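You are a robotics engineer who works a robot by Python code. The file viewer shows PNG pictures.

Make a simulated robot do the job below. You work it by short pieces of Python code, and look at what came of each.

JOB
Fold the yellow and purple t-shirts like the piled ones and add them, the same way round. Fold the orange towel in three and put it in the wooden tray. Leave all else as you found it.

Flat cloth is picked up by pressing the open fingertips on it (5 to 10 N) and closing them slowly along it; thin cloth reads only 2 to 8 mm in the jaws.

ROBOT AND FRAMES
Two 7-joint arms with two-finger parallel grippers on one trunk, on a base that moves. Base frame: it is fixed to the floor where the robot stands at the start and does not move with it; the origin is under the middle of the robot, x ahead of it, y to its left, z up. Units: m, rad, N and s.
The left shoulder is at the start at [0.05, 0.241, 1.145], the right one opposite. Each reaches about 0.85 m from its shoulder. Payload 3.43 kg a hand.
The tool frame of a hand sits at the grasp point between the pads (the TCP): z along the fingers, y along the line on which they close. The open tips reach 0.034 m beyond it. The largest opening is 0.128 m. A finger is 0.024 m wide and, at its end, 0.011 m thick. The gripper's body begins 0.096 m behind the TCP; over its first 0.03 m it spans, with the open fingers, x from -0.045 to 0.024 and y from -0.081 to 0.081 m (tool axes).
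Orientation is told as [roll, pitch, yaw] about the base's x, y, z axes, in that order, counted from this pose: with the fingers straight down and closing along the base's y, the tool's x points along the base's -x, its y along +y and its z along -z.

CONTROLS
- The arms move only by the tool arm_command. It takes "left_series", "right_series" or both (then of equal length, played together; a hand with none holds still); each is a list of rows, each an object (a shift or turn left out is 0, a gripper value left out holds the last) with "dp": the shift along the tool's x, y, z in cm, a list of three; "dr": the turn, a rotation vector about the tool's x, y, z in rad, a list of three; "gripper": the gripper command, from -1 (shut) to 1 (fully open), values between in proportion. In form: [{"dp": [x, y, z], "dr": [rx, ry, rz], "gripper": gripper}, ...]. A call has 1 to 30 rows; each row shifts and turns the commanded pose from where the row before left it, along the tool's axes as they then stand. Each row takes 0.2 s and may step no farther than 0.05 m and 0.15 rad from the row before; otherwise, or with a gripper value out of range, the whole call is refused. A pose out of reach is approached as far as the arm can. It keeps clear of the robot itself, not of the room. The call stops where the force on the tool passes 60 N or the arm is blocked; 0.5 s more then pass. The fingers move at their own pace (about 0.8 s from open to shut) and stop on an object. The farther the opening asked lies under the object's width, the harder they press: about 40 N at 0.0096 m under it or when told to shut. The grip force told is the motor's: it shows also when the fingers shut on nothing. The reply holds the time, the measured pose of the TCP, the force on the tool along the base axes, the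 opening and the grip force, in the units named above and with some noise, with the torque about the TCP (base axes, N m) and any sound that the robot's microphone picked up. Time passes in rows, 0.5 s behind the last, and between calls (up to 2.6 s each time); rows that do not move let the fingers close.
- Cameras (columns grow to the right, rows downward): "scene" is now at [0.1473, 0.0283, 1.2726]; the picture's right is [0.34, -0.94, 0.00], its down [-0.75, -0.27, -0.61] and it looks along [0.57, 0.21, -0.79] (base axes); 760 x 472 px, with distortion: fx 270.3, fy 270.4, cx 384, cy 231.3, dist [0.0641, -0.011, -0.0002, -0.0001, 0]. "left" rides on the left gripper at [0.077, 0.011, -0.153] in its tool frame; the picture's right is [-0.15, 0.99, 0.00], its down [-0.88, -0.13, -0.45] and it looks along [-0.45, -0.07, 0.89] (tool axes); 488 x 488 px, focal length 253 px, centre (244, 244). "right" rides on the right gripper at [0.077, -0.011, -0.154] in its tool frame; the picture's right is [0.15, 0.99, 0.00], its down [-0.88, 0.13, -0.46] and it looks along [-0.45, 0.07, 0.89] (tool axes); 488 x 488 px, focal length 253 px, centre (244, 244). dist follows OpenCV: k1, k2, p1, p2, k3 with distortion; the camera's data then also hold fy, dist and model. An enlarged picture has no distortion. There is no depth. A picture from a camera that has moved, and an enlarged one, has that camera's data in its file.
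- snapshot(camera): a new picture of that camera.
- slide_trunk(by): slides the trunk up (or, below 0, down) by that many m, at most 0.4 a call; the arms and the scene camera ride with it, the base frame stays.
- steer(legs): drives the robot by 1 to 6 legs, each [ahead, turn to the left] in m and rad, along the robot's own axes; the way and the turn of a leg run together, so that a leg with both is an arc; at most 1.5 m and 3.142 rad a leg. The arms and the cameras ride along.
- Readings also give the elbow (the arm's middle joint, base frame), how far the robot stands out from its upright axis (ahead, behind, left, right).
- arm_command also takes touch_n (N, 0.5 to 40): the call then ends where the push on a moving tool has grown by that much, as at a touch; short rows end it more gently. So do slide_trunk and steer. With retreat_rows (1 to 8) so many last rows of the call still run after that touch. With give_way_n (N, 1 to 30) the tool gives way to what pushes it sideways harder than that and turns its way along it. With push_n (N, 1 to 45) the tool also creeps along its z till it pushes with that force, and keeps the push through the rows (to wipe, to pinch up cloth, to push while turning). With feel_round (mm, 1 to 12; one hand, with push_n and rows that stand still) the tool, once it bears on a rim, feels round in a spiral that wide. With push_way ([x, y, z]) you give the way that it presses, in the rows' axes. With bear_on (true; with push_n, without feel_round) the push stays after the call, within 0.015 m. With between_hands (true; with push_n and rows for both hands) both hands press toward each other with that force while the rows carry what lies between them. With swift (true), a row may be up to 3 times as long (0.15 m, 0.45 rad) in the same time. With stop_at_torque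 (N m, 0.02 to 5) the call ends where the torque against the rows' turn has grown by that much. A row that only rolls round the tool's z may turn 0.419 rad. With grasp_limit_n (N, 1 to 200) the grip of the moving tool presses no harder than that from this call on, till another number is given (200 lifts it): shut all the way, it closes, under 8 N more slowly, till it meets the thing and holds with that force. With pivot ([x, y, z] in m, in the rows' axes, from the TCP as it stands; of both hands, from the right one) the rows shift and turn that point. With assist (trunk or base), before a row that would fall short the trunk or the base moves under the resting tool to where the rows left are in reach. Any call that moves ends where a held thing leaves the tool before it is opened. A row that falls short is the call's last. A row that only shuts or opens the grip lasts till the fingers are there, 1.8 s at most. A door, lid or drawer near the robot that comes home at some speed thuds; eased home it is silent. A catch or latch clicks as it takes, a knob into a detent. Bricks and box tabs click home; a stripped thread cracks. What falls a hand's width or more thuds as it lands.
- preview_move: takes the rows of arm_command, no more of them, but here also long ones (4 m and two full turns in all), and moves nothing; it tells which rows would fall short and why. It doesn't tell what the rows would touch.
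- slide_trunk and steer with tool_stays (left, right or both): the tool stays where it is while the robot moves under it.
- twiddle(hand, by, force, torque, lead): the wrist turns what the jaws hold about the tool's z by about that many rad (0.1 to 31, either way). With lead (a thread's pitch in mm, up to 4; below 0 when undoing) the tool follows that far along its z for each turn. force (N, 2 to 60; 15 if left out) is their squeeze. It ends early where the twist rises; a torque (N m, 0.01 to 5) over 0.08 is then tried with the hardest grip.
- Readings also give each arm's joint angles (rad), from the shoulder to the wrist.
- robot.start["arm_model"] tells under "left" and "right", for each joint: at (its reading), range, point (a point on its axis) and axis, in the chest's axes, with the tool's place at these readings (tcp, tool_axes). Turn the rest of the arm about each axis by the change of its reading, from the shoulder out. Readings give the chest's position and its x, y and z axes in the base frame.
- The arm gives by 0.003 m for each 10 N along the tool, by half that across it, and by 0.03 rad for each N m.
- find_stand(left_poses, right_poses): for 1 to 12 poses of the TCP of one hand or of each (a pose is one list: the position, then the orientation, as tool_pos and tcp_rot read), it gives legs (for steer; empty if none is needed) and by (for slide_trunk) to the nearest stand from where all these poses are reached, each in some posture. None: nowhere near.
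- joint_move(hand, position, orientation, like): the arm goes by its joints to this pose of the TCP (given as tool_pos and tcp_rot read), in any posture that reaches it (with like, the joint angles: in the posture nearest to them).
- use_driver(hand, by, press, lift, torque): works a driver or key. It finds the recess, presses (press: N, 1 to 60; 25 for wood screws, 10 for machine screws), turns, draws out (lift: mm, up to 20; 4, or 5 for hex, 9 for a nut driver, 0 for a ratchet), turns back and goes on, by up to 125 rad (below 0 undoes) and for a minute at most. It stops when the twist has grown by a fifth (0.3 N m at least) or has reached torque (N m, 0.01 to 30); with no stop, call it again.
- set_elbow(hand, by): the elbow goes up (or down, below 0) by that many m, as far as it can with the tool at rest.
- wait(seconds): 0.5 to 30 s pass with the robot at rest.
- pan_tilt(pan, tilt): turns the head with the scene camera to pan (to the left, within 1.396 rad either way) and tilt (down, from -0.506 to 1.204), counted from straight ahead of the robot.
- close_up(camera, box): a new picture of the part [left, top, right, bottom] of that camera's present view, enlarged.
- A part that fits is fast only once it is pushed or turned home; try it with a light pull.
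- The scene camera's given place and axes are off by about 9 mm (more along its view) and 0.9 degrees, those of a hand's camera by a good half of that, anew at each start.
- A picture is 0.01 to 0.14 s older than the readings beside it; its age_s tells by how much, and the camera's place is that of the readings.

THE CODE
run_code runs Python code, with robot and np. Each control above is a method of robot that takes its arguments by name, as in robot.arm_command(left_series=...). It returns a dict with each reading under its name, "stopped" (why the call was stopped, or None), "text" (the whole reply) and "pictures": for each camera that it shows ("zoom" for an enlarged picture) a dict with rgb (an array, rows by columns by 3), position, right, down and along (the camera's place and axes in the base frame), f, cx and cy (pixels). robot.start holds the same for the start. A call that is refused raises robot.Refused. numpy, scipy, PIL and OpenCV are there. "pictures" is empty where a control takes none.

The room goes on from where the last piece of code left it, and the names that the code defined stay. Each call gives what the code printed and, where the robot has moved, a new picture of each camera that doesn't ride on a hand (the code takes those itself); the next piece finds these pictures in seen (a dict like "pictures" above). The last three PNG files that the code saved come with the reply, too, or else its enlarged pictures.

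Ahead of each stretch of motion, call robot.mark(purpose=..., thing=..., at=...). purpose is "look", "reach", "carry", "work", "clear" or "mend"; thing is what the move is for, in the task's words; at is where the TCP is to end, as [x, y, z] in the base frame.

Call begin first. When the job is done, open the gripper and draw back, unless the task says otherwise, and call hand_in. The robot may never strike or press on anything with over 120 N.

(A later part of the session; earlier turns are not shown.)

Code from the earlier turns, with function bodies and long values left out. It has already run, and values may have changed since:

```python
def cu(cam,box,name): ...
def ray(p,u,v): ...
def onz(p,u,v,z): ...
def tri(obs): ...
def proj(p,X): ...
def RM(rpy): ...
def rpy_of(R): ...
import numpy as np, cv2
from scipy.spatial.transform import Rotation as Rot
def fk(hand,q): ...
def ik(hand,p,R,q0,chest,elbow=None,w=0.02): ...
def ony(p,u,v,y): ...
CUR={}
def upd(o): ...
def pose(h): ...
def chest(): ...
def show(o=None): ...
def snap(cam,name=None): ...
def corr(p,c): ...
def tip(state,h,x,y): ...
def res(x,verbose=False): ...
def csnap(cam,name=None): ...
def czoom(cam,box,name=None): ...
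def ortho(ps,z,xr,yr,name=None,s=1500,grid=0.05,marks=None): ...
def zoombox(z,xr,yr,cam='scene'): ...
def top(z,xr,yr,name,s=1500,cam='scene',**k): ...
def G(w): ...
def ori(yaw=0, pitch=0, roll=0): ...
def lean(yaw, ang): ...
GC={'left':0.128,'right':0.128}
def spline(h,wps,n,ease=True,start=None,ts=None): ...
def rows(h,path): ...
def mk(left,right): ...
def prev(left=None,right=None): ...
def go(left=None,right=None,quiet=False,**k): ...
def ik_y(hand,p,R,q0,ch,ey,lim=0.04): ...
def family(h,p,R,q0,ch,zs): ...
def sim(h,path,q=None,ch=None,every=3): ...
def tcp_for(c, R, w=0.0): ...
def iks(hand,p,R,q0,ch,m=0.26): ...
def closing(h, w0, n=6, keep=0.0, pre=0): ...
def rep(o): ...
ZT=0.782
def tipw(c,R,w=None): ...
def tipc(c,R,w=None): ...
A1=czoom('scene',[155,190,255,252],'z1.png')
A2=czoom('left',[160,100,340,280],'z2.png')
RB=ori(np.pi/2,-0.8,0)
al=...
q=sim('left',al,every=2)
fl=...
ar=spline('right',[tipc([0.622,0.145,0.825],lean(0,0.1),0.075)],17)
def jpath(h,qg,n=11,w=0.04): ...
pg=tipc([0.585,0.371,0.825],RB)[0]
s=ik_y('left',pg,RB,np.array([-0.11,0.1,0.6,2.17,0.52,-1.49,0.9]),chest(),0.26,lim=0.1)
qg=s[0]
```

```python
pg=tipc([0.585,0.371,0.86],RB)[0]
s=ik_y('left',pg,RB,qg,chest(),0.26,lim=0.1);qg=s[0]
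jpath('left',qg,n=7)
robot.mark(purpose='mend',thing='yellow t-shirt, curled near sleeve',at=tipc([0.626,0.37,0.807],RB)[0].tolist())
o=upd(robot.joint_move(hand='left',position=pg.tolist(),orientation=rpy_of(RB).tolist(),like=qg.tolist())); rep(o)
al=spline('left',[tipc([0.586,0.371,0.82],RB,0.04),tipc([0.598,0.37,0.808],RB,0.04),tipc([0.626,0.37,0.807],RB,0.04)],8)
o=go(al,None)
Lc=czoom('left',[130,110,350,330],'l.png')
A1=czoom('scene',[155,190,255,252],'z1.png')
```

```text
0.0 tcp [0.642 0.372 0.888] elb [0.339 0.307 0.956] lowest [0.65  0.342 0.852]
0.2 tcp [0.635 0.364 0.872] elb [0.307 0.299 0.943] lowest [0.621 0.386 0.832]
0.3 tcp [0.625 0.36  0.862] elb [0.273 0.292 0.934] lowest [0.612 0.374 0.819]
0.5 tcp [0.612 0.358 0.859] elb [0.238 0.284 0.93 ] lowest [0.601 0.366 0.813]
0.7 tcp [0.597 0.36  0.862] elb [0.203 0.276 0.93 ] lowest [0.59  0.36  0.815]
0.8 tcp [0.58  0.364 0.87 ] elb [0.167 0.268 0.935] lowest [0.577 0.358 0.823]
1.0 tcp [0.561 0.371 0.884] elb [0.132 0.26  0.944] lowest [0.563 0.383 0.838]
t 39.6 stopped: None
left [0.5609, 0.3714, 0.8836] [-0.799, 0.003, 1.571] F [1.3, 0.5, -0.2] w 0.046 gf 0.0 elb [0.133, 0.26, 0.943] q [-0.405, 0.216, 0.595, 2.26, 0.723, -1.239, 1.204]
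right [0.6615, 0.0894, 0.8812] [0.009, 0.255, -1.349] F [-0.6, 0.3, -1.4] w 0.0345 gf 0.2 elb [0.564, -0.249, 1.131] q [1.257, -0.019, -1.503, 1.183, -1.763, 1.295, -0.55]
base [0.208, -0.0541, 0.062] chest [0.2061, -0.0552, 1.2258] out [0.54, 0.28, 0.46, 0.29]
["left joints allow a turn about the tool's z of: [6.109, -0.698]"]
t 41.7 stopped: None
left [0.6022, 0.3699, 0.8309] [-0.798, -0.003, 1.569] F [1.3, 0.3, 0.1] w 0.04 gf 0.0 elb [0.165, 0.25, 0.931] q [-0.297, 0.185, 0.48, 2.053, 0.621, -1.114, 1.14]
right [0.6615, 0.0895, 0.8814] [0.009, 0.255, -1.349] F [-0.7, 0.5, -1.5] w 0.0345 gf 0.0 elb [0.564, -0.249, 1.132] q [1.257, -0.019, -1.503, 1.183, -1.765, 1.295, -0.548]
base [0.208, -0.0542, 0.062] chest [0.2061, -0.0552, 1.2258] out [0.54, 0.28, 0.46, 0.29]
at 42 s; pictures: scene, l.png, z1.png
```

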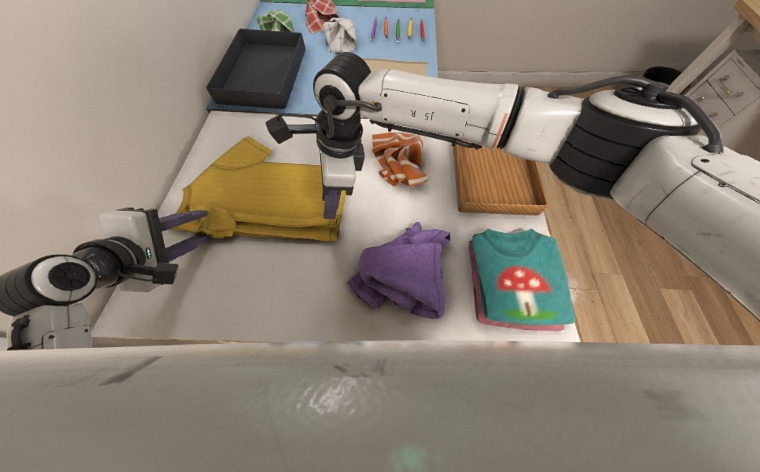

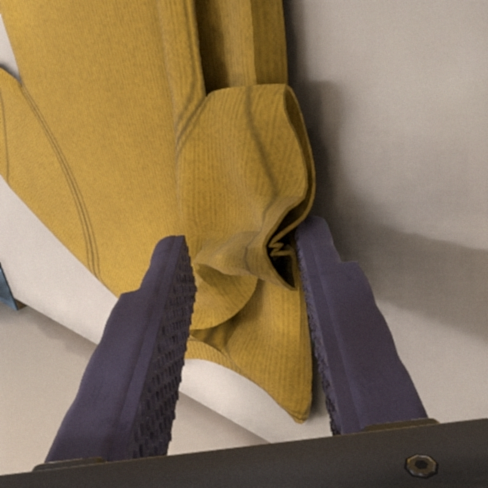

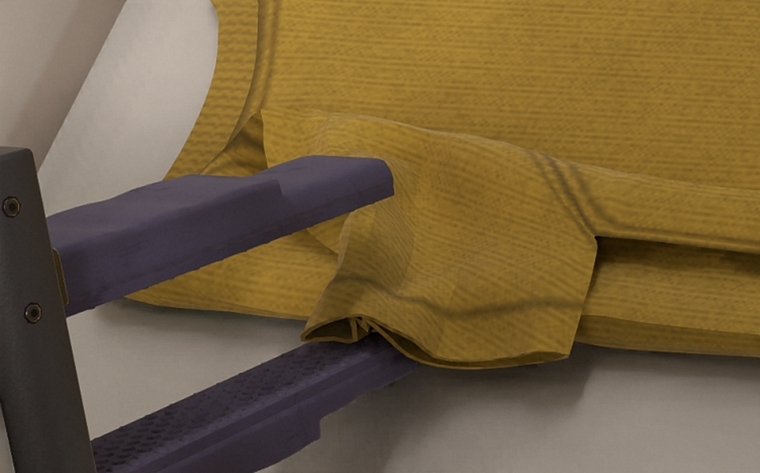

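```python
robot.mark(purpose='mend',thing='yellow t-shirt, lay near sleeve flat',at=[0.75,0.367,0.828])
o=upd(robot.arm_command(left_series=[{'dp':[0,0.0,0.15],'gripper':G(0.025)},{'dp':[0,0.2,0.1],'gripper':G(0.013)},{'dp':[0,0.2,0],'gripper':-1},{'gripper':-1}]));GC['left']=0;rep(o)
fl=spline('left',[tipc([0.645,0.372,0.835],ori(np.pi/2,-0.65,0)),tipc([0.68,0.374,0.848],ori(np.pi/2,-0.42,0.05)),tipc([0.72,0.375,0.828],ori(np.pi/2,-0.12,0.15)),tipc([0.748,0.375,0.797],ori(np.pi/2,0.12,0.25))],14)
if CUR['left_grip_width']>0.0012:
    prev(fl,None)
    o=go(fl,None)
top(ZT,(0.5,0.98),(0.0,0.52),'o1.png',s=1500,grid=0.025)
Lc=csnap('left','l.png')
```

```text
t 42.8 stopped: None
left [0.6011, 0.3699, 0.8263] [-0.799, -0.005, 1.569] F [1.2, -0.3, 0.3] w 0.0032 gf 40.0 elb [0.163, 0.248, 0.931] q [-0.304, 0.18, 0.478, 2.042, 0.623, -1.1, 1.127]
right [0.6614, 0.0895, 0.8814] [0.009, 0.255, -1.349] F [-0.6, 0.3, -1.5] w 0.0345 gf 0.1 elb [0.564, -0.249, 1.132] q [1.257, -0.019, -1.503, 1.183, -1.763, 1.295, -0.55]
base [0.208, -0.0542, 0.062] chest [0.206, -0.0553, 1.2258] out [0.54, 0.28, 0.46, 0.29]
left_series 14 max step 1.64 0.085
every row is in reach
["left joints allow a turn about the tool's z of: [4.712, -1.745]"]
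t 46.1 stopped: None
left [0.7519, 0.3673, 0.8301] [0.122, -0.246, 1.557] F [0.1, 0.1, 0.7] w 0.0032 gf 40.3 elb [0.481, 0.279, 1.05] q [0.885, 0.26, -0.236, 0.798, 0.087, -1.752, 1.457]
right [0.6615, 0.0894, 0.8814] [0.009, 0.255, -1.349] F [-0.6, 0.4, -1.5] w 0.0345 gf 0.1 elb [0.564, -0.248, 1.132] q [1.257, -0.019, -1.504, 1.183, -1.765, 1.295, -0.548]
base [0.208, -0.0542, 0.062] chest [0.2061, -0.0554, 1.2258] out [0.65, 0.28, 0.41, 0.29]
at 46 s; pictures: scene, o1.png, l.png
```

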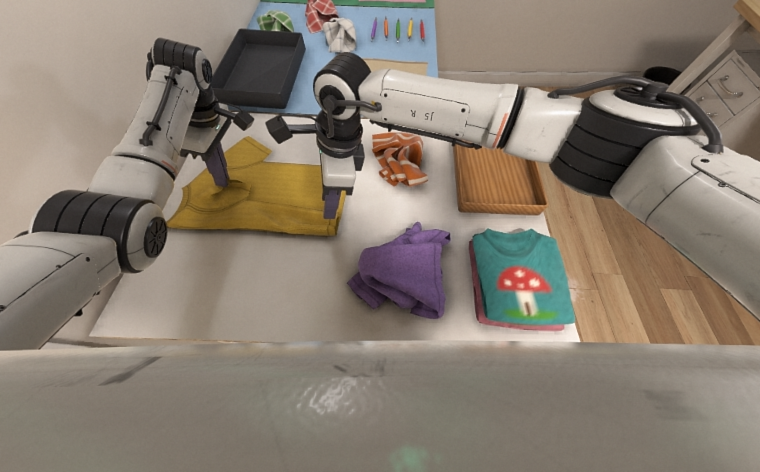

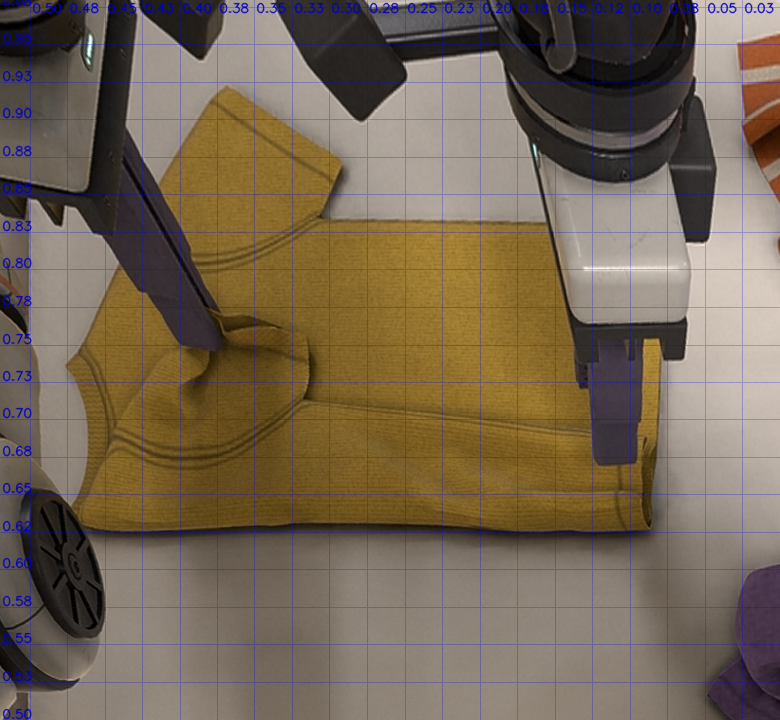

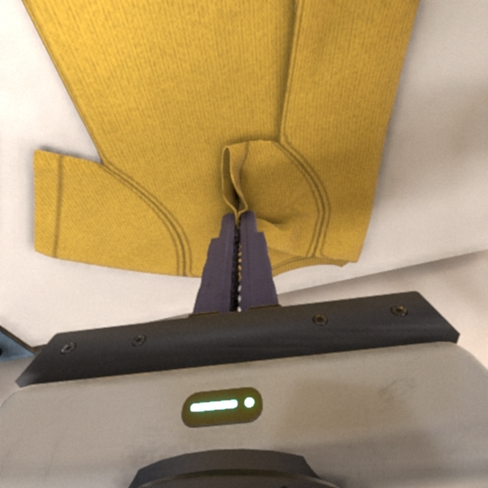

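```python
fl=spline('left',[tipc([0.70,0.372,0.848],ori(np.pi/2,-0.1,0.2)),tipc([0.655,0.370,0.862],ori(np.pi/2,-0.25,0.15)),tipc([0.68,0.371,0.832],ori(np.pi/2,-0.08,0.15)),tipc([0.70,0.372,0.799],ori(np.pi/2,0.12,0.18))],14)
sim('left',fl,every=3)
robot.mark(purpose='mend',thing='yellow t-shirt, near fold line',at=fl[-1][0].tolist())
o=go(fl,None)
top(ZT,(0.5,0.98),(0.0,0.52),'o1.png',s=1500,grid=0.025)
Lc=csnap('left','l.png')
```

```text
left 0 [0.746 0.367 0.839] [ 0.83  0.28 -0.22  0.94  0.1  -1.8   1.46] 0.0 0.0 elb [0.468 0.285 1.038]
left 3 [0.711 0.366 0.873] [ 0.62  0.37 -0.13  1.4   0.19 -1.93  1.49] 0.0 0.0 elb [0.417 0.309 1.   ]
left 6 [0.649 0.365 0.894] [ 0.32  0.46  0.04  1.87  0.33 -1.94  1.54] 0.0 0.0 elb [0.337 0.332 0.968]
left 9 [0.679 0.366 0.864] [ 0.49  0.46 -0.12  1.55  0.34 -1.93  1.55] 0.0 0.0 elb [0.381 0.333 0.989]
left 12 [0.7   0.366 0.838] [ 0.67  0.42 -0.26  1.22  0.32 -1.9   1.54] 0.0 0.0 elb [0.425 0.322 1.014]
left 13 [0.704 0.366 0.832] [ 0.71  0.41 -0.29  1.14  0.32 -1.89  1.54] 0.0 0.0 elb [0.435 0.318 1.02 ]
max elbow y 0.336
["left joints allow a turn about the tool's z of: [4.887, -2.094]"]
t 49.4 stopped: None
left [0.7035, 0.365, 0.8318] [0.115, -0.182, 1.562] F [0.6, 0.1, 1.2] w 0.0032 gf 39.6 elb [0.435, 0.299, 1.01] q [0.682, 0.333, -0.164, 1.155, 0.173, -1.908, 1.461]
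right [0.6614, 0.0895, 0.8815] [0.009, 0.255, -1.349] F [-0.4, 0.8, -1.2] w 0.0345 gf 0.0 elb [0.564, -0.249, 1.131] q [1.258, -0.019, -1.503, 1.183, -1.763, 1.295, -0.548]
base [0.208, -0.0542, 0.062] chest [0.206, -0.0553, 1.2255] out [0.6, 0.28, 0.41, 0.29]
at 49 s; pictures: scene, o1.png, l.png
```

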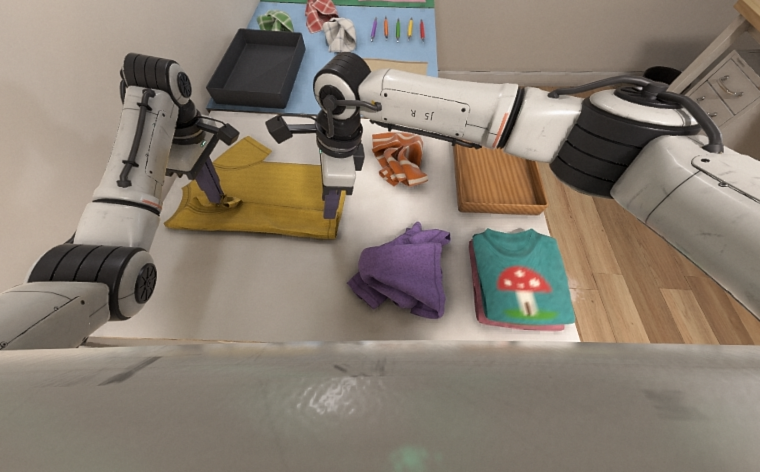

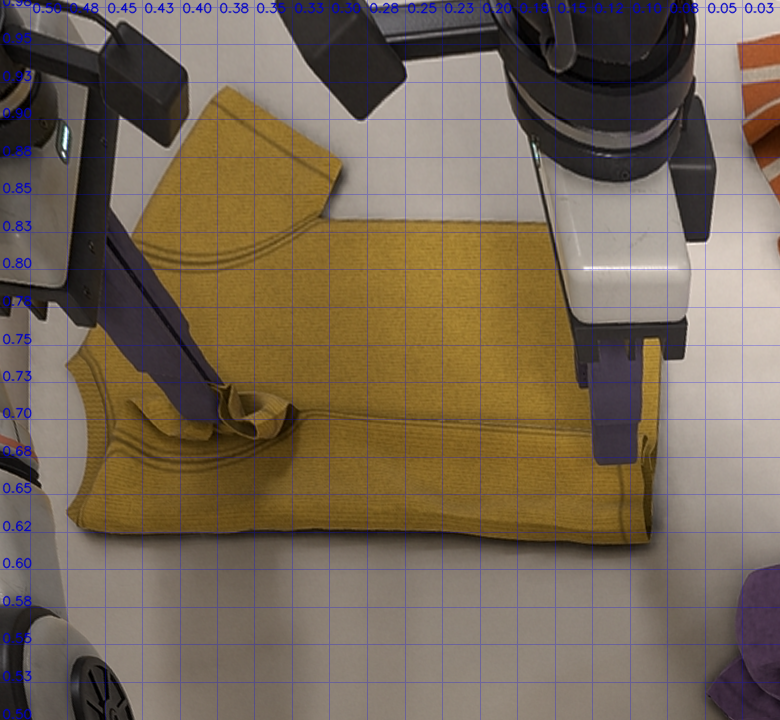

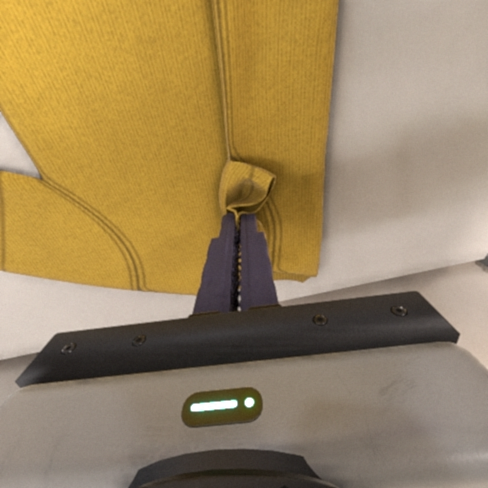

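```python
fl=spline('left',[tipc([0.665,0.372,0.86],ori(np.pi/2,-0.25,0.12)),tipc([0.62,0.370,0.886],ori(np.pi/2,-0.5,0.05)),tipc([0.59,0.368,0.884],ori(np.pi/2,-0.62,0.0))],9)
sim('left',fl,every=2)
robot.mark(purpose='mend',thing='yellow t-shirt, near fold line',at=fl[-1][0].tolist())
o=go(fl,None)
top(ZT,(0.5,0.98),(0.0,0.52),'o1.png',s=1500,grid=0.025)
Lc=csnap('left','l.png')
```

```text
left 0 [0.699 0.366 0.843] [ 0.63  0.36 -0.14  1.28  0.2  -1.93  1.47] 0.0 0.0 elb [0.422 0.306 1.002]
left 2 [0.678 0.367 0.873] [ 0.47  0.42 -0.04  1.6   0.29 -1.94  1.5 ] 0.0 0.0 elb [0.379 0.323 0.982]
left 4 [0.646 0.368 0.9  ] [ 0.25  0.47  0.12  1.93  0.41 -1.88  1.53] 0.0 0.0 elb [0.32  0.335 0.963]
left 6 [0.604 0.368 0.916] [-0.    0.43  0.35  2.17  0.52 -1.76  1.48] 0.0 0.0 elb [0.25  0.324 0.946]
left 8 [0.57  0.368 0.912] [-0.2   0.33  0.54  2.28  0.63 -1.61  1.37] 0.0 0.0 elb [0.193 0.295 0.938]
max elbow y 0.335
["left joints allow a turn about the tool's z of: [5.236, -1.222]"]
t 51.7 stopped: None
left [0.5706, 0.368, 0.9123] [-0.62, -0.003, 1.573] F [0.6, -0.2, -0.7] w 0.0032 gf 39.8 elb [0.203, 0.283, 0.931] q [-0.168, 0.283, 0.552, 2.288, 0.604, -1.648, 1.325]
right [0.6615, 0.0893, 0.8814] [0.009, 0.255, -1.349] F [-0.9, 1.5, -0.1] w 0.0345 gf 0.0 elb [0.564, -0.249, 1.131] q [1.258, -0.019, -1.503, 1.185, -1.763, 1.297, -0.548]
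base [0.208, -0.0542, 0.062] chest [0.2061, -0.0553, 1.2249] out [0.54, 0.28, 0.45, 0.29]
at 52 s; pictures: scene, o1.png, l.png
```

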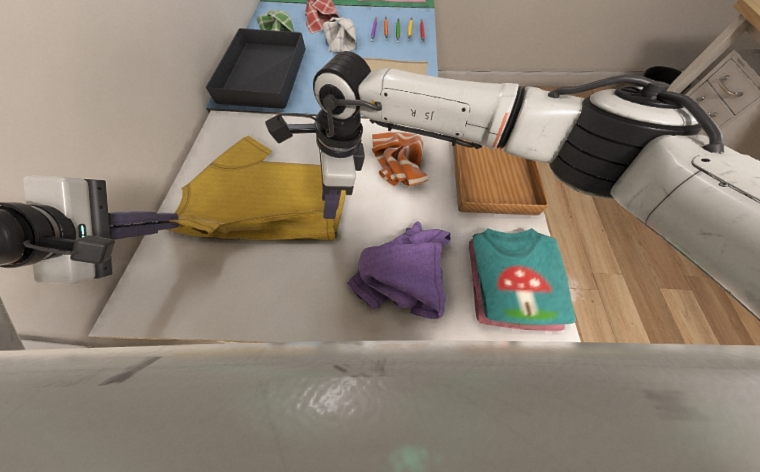

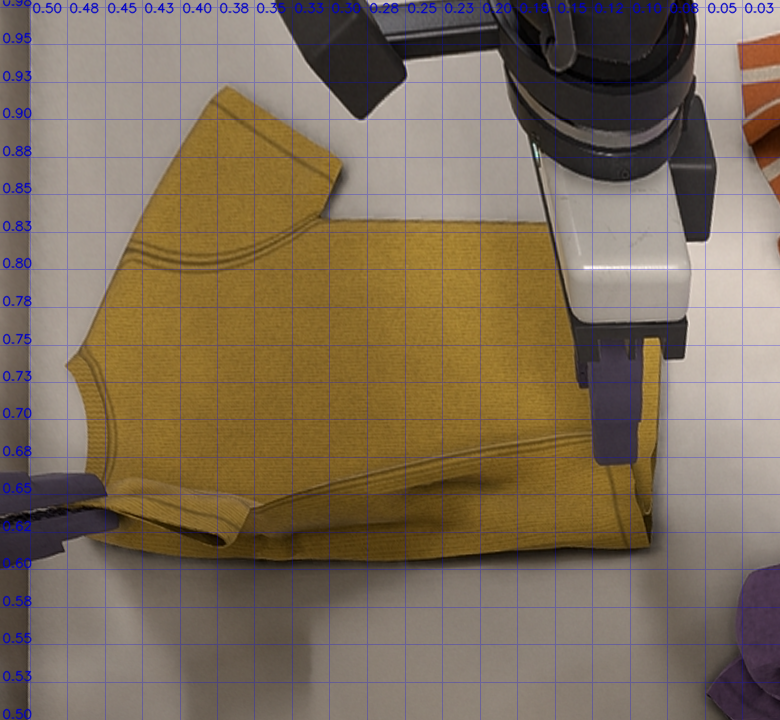

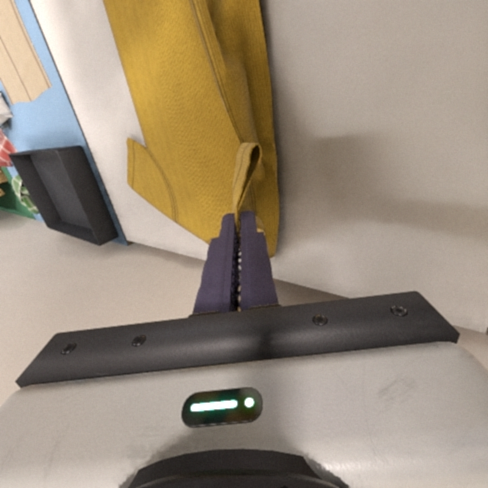

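```python
fl=spline('left',[tipc([0.635,0.368,0.877],ori(np.pi/2,-0.42,0.05)),tipc([0.682,0.369,0.845],ori(np.pi/2,-0.15,0.12)),tipc([0.710,0.370,0.799],ori(np.pi/2,0.2,0.2))],12)
sim('left',fl,every=3)
robot.mark(purpose='work',thing='yellow t-shirt, fold near side in',at=fl[-1][0].tolist())
o=go(fl,None)
top(ZT,(0.5,0.98),(0.0,0.52),'o1.png',s=1500,grid=0.025)
Lc=csnap('left','l.png')
```

```text
left 0 [0.582 0.368 0.912] [-0.11  0.32  0.5   2.25  0.56 -1.69  1.36] 0.0 0.0 elb [0.221 0.293 0.933]
left 3 [0.631 0.366 0.906] [ 0.17  0.43  0.23  2.02  0.44 -1.86  1.48] 0.0 0.0 elb [0.299 0.325 0.952]
left 6 [0.68  0.365 0.875] [ 0.47  0.45 -0.06  1.61  0.35 -1.92  1.54] 0.0 0.0 elb [0.377 0.331 0.985]
left 9 [0.709 0.364 0.846] [ 0.72  0.39 -0.26  1.17  0.29 -1.92  1.52] 0.0 0.0 elb [0.437 0.315 1.02 ]
left 11 [0.717 0.363 0.832] [ 0.83  0.35 -0.33  0.93  0.27 -1.88  1.51] 0.0 0.0 elb [0.464 0.302 1.04 ]
max elbow y 0.333
["left joints allow a turn about the tool's z of: [4.712, -1.745]"]
t 54.9 stopped: None
left [0.7165, 0.3623, 0.8308] [0.202, -0.197, 1.546] F [0.8, -0.8, 1.2] w 0.0032 gf 39.6 elb [0.464, 0.29, 1.034] q [0.812, 0.3, -0.234, 0.934, 0.157, -1.892, 1.456]
right [0.6613, 0.0895, 0.8815] [0.009, 0.255, -1.349] F [-1.2, 1.8, -0.6] w 0.0345 gf 0.0 elb [0.564, -0.249, 1.131] q [1.258, -0.019, -1.503, 1.185, -1.763, 1.297, -0.548]
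base [0.208, -0.0542, 0.062] chest [0.206, -0.0553, 1.2248] out [0.63, 0.28, 0.41, 0.29]
at 55 s; pictures: scene, o1.png, l.png
```

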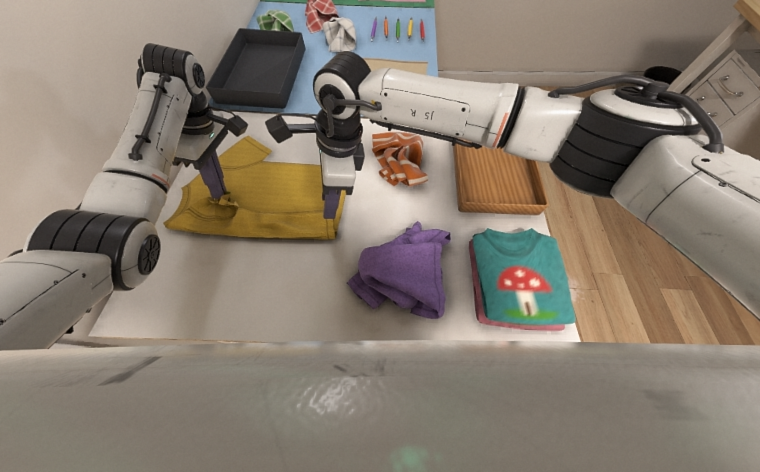

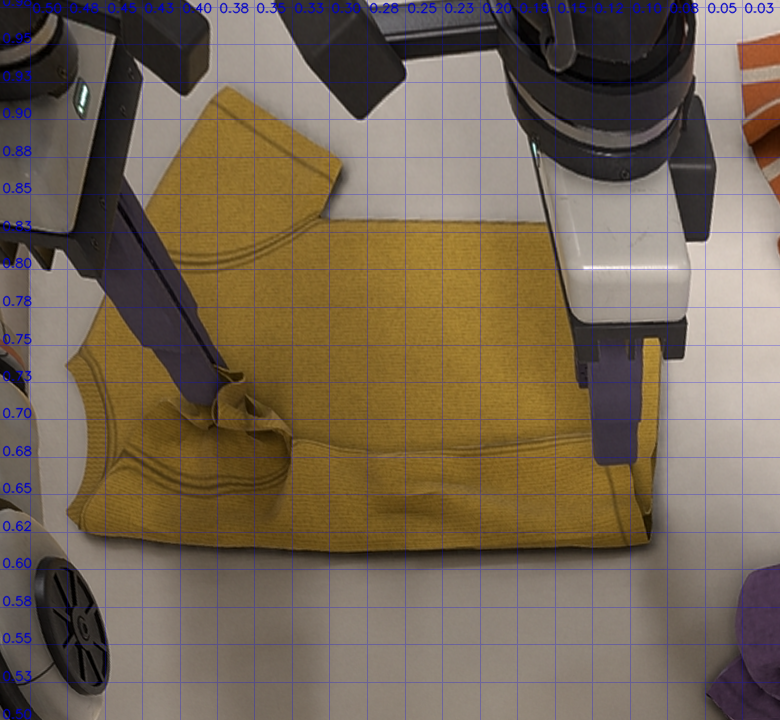

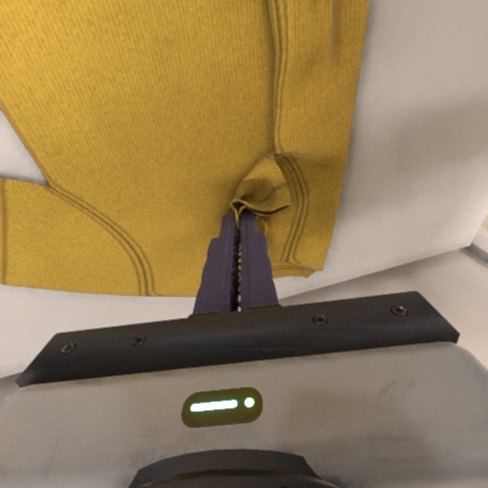

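```python
def leanv(yaw,ang,flip=False):
    R=lean(yaw,ang)
    return R@Rot.from_rotvec([0,0,np.pi]).as_matrix() if flip else R
RL=leanv(0.93,0.58); RR=leanv(1.1,0.55,True)
cL=np.array([0.895,0.361,0.787]); cR=np.array([0.8155,0.097,0.787])
DZ=0.075
Rl=pose('left')[1]
a=spline('left',[tipc([0.726,0.368,0.80],Rl,0.0),tipc([0.745,0.366,0.798],Rl,0.035),tipc([0.785,0.364,0.80],ori(1.45,0.0,0.3),0.035),tipc([0.83,0.362,0.84],ori(1.2,-0.2,0.38),0.03),tipw(cL+[0,0,DZ+0.004],RL,0.026)],22,ts=[0.14,0.36,0.55,0.75,1],ease=False)
b=spline('right',[tipw(cR+[0,0,DZ+0.004],RR,0.026)],22)
q=sim('left',a,every=3);q2=sim('right',b,every=7);prev(a,b)
ch2=(chest()[0]-[0,0,DZ],chest()[1])
fl=spline('left',[tipc([0.85,0.364,0.85],ori(1.1,-0.42,0.38)),tipc([0.78,0.366,0.878],ori(1.3,-0.55,0.25)),tipc([0.72,0.366,0.85],ori(1.45,-0.65,0.15)),tipc([0.69,0.366,0.808],ori(1.57,-0.75,0.1))],16,start=(tcp_for(cL,RL),RL))
sim('left',fl,q=q,ch=ch2,every=3)
```

```text
left 0 [0.722 0.362 0.832] [ 0.84  0.29 -0.24  0.89  0.16 -1.88  1.45] 0.0 0.0 elb [0.469 0.288 1.04 ]
left 3 [0.736 0.361 0.832] [ 0.91  0.27 -0.26  0.77  0.15 -1.82  1.45] 0.0 0.0 elb [0.484 0.283 1.056]
left 6 [0.747 0.36  0.831] [ 0.97  0.25 -0.28  0.65  0.15 -1.77  1.44] 0.0 0.0 elb [0.495 0.276 1.07 ]
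left 9 [0.767 0.357 0.831] [ 0.94  0.25 -0.3   0.73  0.13 -1.71  1.43] 0.0 0.0 elb [0.491 0.274 1.061]
left 12 [0.792 0.353 0.836] [ 0.89  0.25 -0.35  0.83  0.1  -1.63  1.39] 0.0 0.0 elb [0.483 0.274 1.05 ]
left 15 [0.818 0.35  0.867] [ 0.88  0.27 -0.4   0.95  0.1  -1.59  1.28] 0.0 0.0 elb [0.48  0.28  1.049]
left 18 [0.851 0.35  0.887] [ 0.96  0.26 -0.46  0.87  0.08 -1.5   1.16] 0.0 0.0 elb [0.493 0.275 1.065]
left 21 [0.89  0.354 0.901] [ 1.07  0.21 -0.51  0.68  0.05 -1.34  1.04] 0.0 0.0 elb [0.512 0.262 1.093]
max elbow y 0.288
right 0 [0.665 0.09  0.882] [ 1.26 -0.02 -1.5   1.18 -1.76  1.29 -0.54] 0.0 0.0 elb [ 0.564 -0.25   1.131]
right 7 [0.711 0.09  0.888] [ 1.25  0.01 -1.45  1.11 -1.79  1.2  -0.44] 0.0 0.0 elb [ 0.564 -0.257  1.129]
right 14 [0.77  0.09  0.896] [ 1.24  0.01 -1.4   0.98 -1.82  1.07 -0.31] 0.0 0.0 elb [ 0.564 -0.257  1.127]
right 21 [0.812 0.09  0.901] [ 1.24 -0.02 -1.37  0.87 -1.85  0.97 -0.21] 0.0 0.0 elb [ 0.563 -0.248  1.127]
max elbow y -0.248
left_series 22 max step 1.43 0.069
right_series 22 max step 0.86 0.042
every row is in reach
left 0 [0.883 0.353 0.832] [ 1.02  0.24 -0.5   0.79  0.06 -1.39  1.06] 0.0 0.0 elb [0.504 0.271 1.007]
left 3 [0.85  0.352 0.869] [ 0.89  0.34 -0.4   1.17  0.11 -1.57  1.14] 0.0 0.0 elb [0.475 0.299 0.979]
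left 6 [0.801 0.354 0.897] [ 0.71  0.42 -0.24  1.54  0.19 -1.69  1.25] 0.0 0.0 elb [0.434 0.323 0.947]
left 9 [0.741 0.359 0.901] [ 0.47  0.45 -0.02  1.86  0.28 -1.72  1.36] 0.0 0.0 elb [0.376 0.332 0.91 ]
left 12 [0.69  0.362 0.868] [ 0.17  0.4   0.19  2.06  0.35 -1.58  1.41] 0.0 0.0 elb [0.301 0.316 0.873]
left 15 [0.667 0.363 0.833] [-0.01  0.31  0.3   2.1   0.39 -1.39  1.41] 0.0 0.0 elb [0.249 0.291 0.857]
max elbow y 0.332
at 55 s; pictures: scene
```

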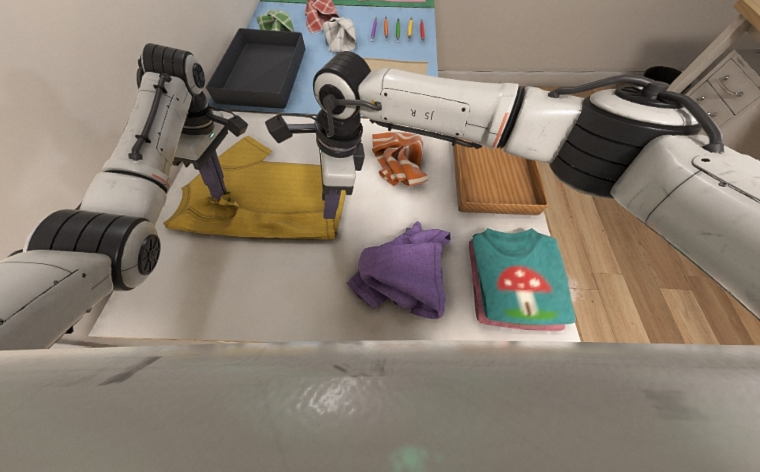

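```python
DZ=0.05
a=spline('left',[tipc([0.726,0.368,0.80],Rl,0.0),tipc([0.745,0.366,0.798],Rl,0.035),tipc([0.785,0.364,0.80],ori(1.45,0.0,0.3),0.035),tipc([0.83,0.362,0.83],ori(1.2,-0.2,0.38),0.03),tipw(cL+[0,0,DZ+0.006],RL,0.026)],22,ts=[0.14,0.36,0.55,0.75,1],ease=False)
b=spline('right',[tipw(cR+[0,0,DZ+0.006],RR,0.026)],22)
t=prev(a,b)
assert 'every row' in t
robot.mark(purpose='reach',thing='yellow t-shirt, far sleeve and hem corner',at=tcp_for(cL,RL).tolist())
o=go(a,b)
top(ZT,(0.5,0.98),(0.0,0.52),'o1.png',s=1500,grid=0.025)
ortho(csnap('left'),ZT,(0.7,0.98),(0.22,0.5),'o2.png',s=2200,grid=0.02,marks=[cL])
ortho(csnap('right'),ZT,(0.66,0.94),(-0.02,0.26),'o3.png',s=2200,grid=0.02,marks=[cR])
```

```text
left_series 22 max step 1.38 0.069
right_series 22 max step 0.86 0.042
every row is in reach
["left joints allow a turn about the tool's z of: [4.189, -2.094]", "right joints allow a turn about the tool's z of: [3.316, -2.793]"]
t 59.9 stopped: None
left [0.89, 0.3557, 0.8778] [0.004, -0.576, 0.927] F [0.3, -0.5, 0.3] w 0.0265 gf 0.2 elb [0.513, 0.256, 1.092] q [1.065, 0.194, -0.513, 0.592, 0.044, -1.265, 1.049]
right [0.8118, 0.0906, 0.8784] [-0.003, 0.548, -2.038] F [-0.9, 0.5, -0.7] w 0.0255 gf 0.0 elb [0.558, -0.242, 1.119] q [1.208, -0.042, -1.377, 0.813, -1.843, 0.934, -0.25]
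base [0.208, -0.0541, 0.062] chest [0.206, -0.0553, 1.2247] out [0.74, 0.28, 0.4, 0.29]
at 60 s; pictures: scene, o1.png, o2.png, o3.png
```

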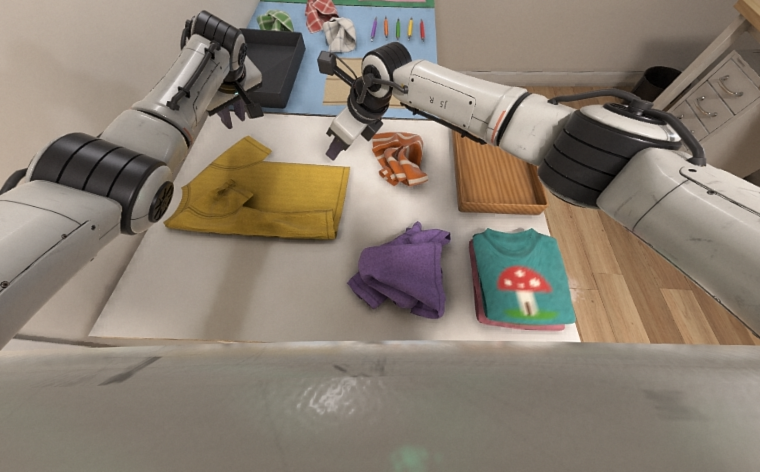

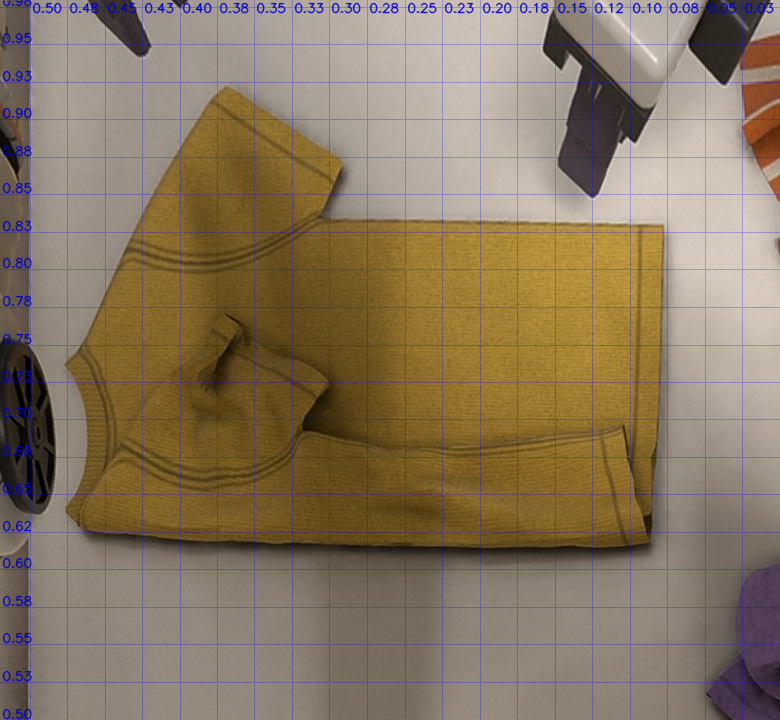

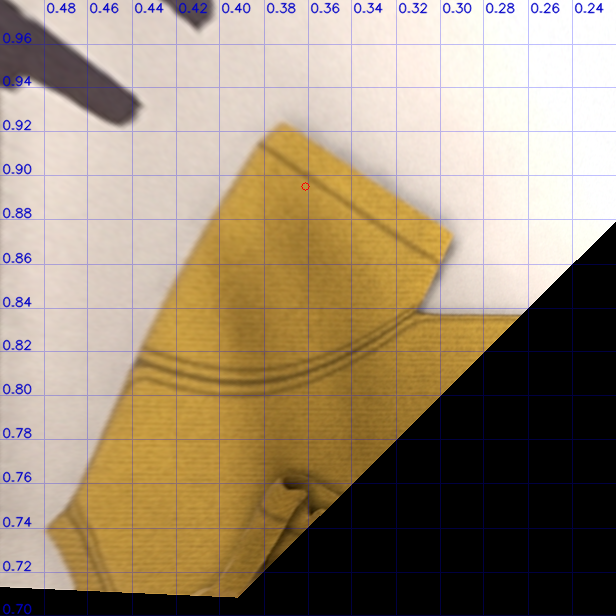

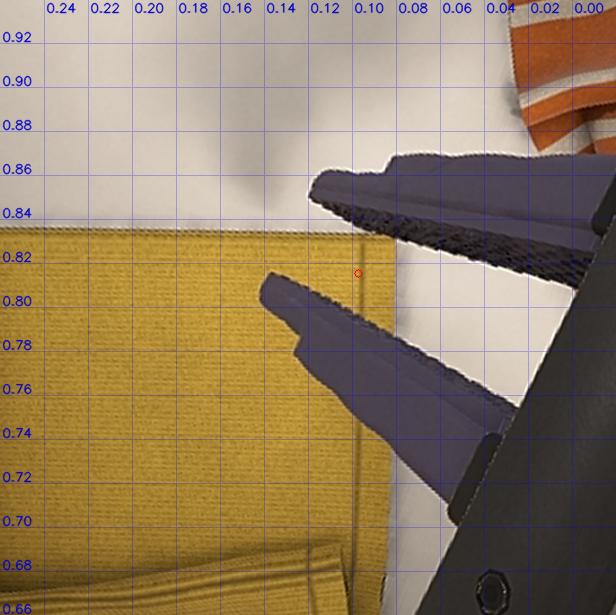

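```python
def closing2(w0,keep=0.0,pre=5,step=0.006):
    ws=list(np.arange(w0-step,0.0125,-step))+[0.0]
    out=[{'gripper':G(w0)} for _ in range(pre)]; last=w0; d=0
    for w in ws+[0.0]:
        out.append({'dp':[0,float(d),0],'gripper':G(w)})
        we=max(w,0.005); d=keep*(last-we)/2*100; last=we
    out.append({'gripper':-1.0})
    return out
robot.mark(purpose='reach',thing='yellow t-shirt, far sleeve and hem corner',at=tcp_for(cL,RL).tolist())
o=upd(robot.slide_trunk(by=-DZ)); rep(o)
sl=closing2(0.026,+0.7,pre=6); sr=closing2(0.026,-0.7,pre=6)
for h,s_,c,R in (('left',sl,cL+[-0.001,-0.002,0],RL),('right',sr,cR+[0.0,-0.004,0],RR)):
    p,Rm=pose(h); d=Rm.T@(tcp_for(c,R)-p)*100
    s_[0]['dp']=(d/2).tolist(); s_[1]['dp']=(d/2).tolist()
o=upd(robot.arm_command(left_series=sl,right_series=sr,push_n=7.5)); GC['left']=GC['right']=0; rep(o)
Lc=czoom('left',[150,130,330,310],'l.png');Rc=czoom('right',[150,130,330,310],'r.png')
```

```text
t 61.1 stopped: None
left [0.8905, 0.3552, 0.8284] [0.002, -0.576, 0.927] F [0.1, 0.5, 0.1] w 0.0265 gf 0.1 elb [0.514, 0.256, 1.043] q [1.068, 0.197, -0.527, 0.588, 0.056, -1.264, 1.054]
right [0.8125, 0.0907, 0.8288] [-0.002, 0.55, -2.039] F [0.8, -1.7, 0.3] w 0.0255 gf 0.0 elb [0.558, -0.241, 1.067] q [1.201, -0.045, -1.361, 0.81, -1.857, 0.937, -0.255]
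base [0.208, -0.0542, 0.062] chest [0.2059, -0.0553, 1.1753] out [0.74, 0.28, 0.4, 0.29]
t 68.5 stopped: None
left [0.8898, 0.3605, 0.8172] [-0.003, -0.586, 0.927] F [3.1, -2.0, 9.0] w 0.003 gf 6.1 elb [0.513, 0.256, 1.04] q [1.059, 0.195, -0.525, 0.555, 0.045, -1.213, 1.058]
right [0.8088, 0.0946, 0.8182] [-0.002, 0.562, -2.04] F [1.7, -1.2, 8.6] w 0.0 gf 1.9 elb [0.555, -0.238, 1.061] q [1.18, -0.056, -1.37, 0.796, -1.866, 0.904, -0.255]
base [0.208, -0.0542, 0.062] chest [0.2046, -0.0562, 1.1753] out [0.74, 0.28, 0.4, 0.3]
at 69 s; pictures: scene, l.png, r.png
```

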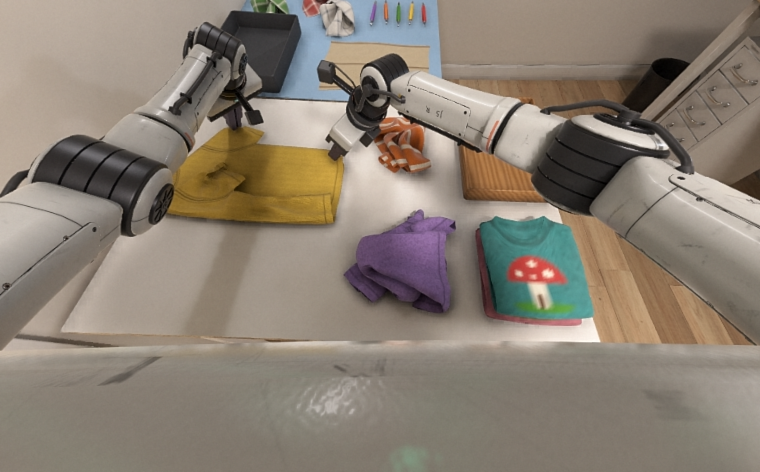

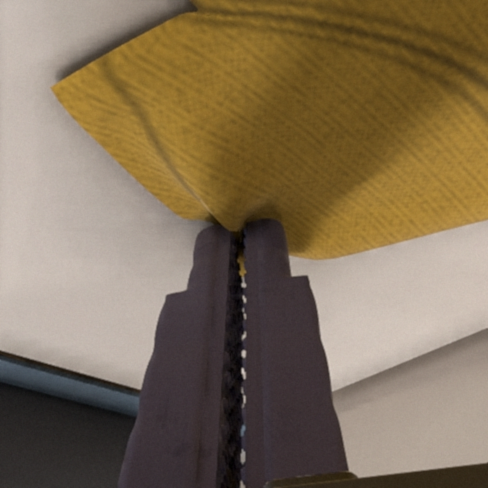

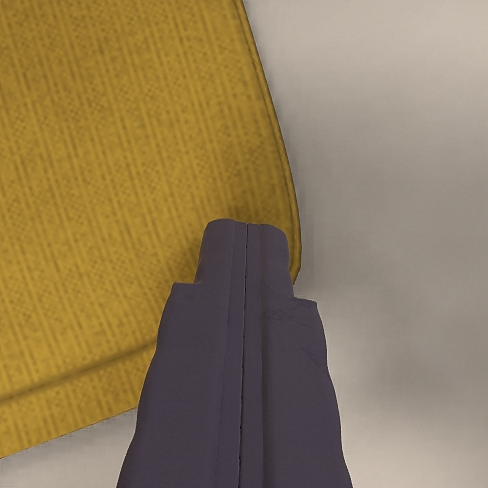

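```python
RR2=leanv(1.1,0.42,True)
b=spline('right',[(pose('right')[0]+[0,0,0.012],None,0.0),tipw([0.811,0.102,0.797],RR2,0.036)],5,ts=[0.4,1],ease=False)
t=prev(None,b)
robot.mark(purpose='mend',thing='yellow t-shirt, far hem corner',at=b[-1][0].tolist())
o=go(None,b)
ortho(csnap('right'),ZT,(0.70,0.90),(0.02,0.22),'o3.png',s=3000,grid=0.02)
Rc=czoom('right',[150,130,330,310],'r.png')
top(ZT,(0.70,0.90),(0.02,0.22),'o1.png',s=3000,grid=0.02)
```

```text
right_series 5 max step 0.76 0.047
every row is in reach
["right joints allow a turn about the tool's z of: [3.316, -2.618]"]
t 70.1 stopped: None
left [0.8899, 0.3606, 0.8172] [-0.003, -0.585, 0.927] F [2.4, -2.3, 9.8] w 0.003 gf 6.5 elb [0.513, 0.256, 1.041] q [1.059, 0.195, -0.525, 0.555, 0.045, -1.215, 1.058]
right [0.8082, 0.0994, 0.8278] [0.002, 0.41, -2.039] F [0.5, -1.0, -0.1] w 0.036 gf 0.1 elb [0.55, -0.188, 1.088] q [1.262, -0.22, -1.377, 0.545, -1.822, 1.054, -0.321]
base [0.208, -0.0542, 0.062] chest [0.2051, -0.0559, 1.1753] out [0.74, 0.28, 0.4, 0.3]
at 70 s; pictures: scene, o3.png, r.png, o1.png
```

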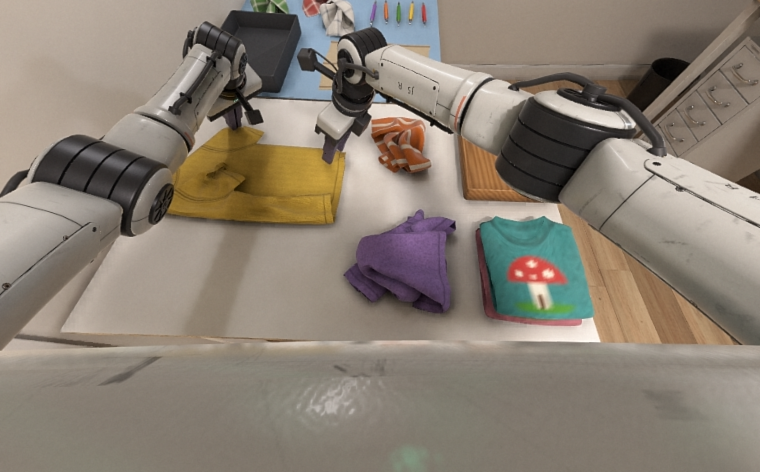

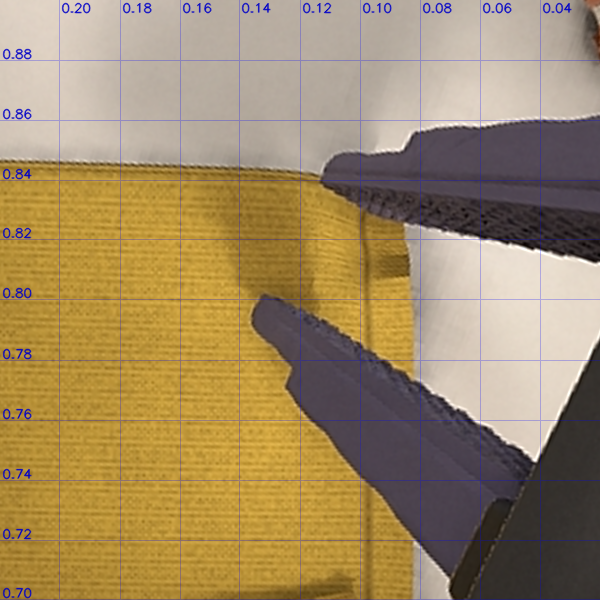

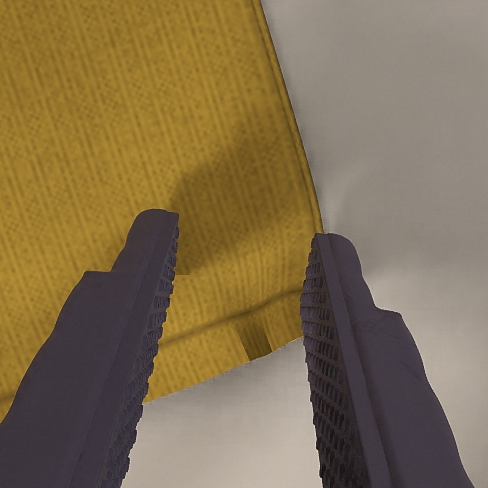

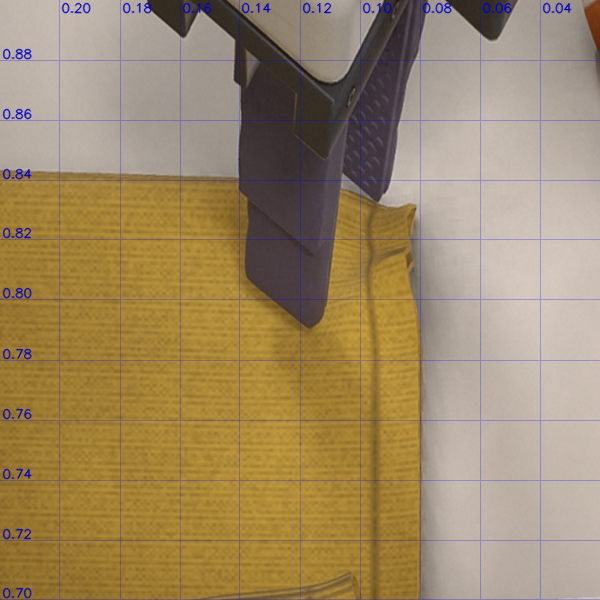

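```python
p,Rm=pose('right'); d=Rm.T@(tcp_for([0.817,0.100,0.787],RR2)-p)*100
sr=closing2(0.036,-0.5,pre=6)
sr[0]['dp']=(d/2).tolist(); sr[1]['dp']=(d/2).tolist()
robot.mark(purpose='mend',thing='yellow t-shirt, far hem corner',at=tcp_for([0.812,0.102,0.783],RR2).tolist())
o=upd(robot.arm_command(right_series=sr,push_n=7.5,push_way=(Rm.T@[0,0,-1.]).tolist())); GC['right']=0; rep(o)
Rc=czoom('right',[150,130,330,310],'r.png')
top(ZT,(0.5,0.98),(0.0,0.52),'o1.png',s=1500,grid=0.025)
```

```text
t 72.9 stopped: None
left [0.8895, 0.3608, 0.8172] [-0.002, -0.587, 0.927] F [2.1, -1.3, 9.6] w 0.003 gf 6.0 elb [0.513, 0.256, 1.041] q [1.059, 0.195, -0.525, 0.555, 0.045, -1.215, 1.058]
right [0.8102, 0.101, 0.8188] [0.005, 0.417, -2.044] F [1.2, -0.8, 6.9] w 0.0035 gf 24.2 elb [0.546, -0.18, 1.086] q [1.251, -0.248, -1.375, 0.483, -1.817, 1.026, -0.353]
base [0.208, -0.0542, 0.062] chest [0.2047, -0.0561, 1.1753] out [0.74, 0.28, 0.4, 0.3]
at 73 s; pictures: scene, r.png, o1.png
```

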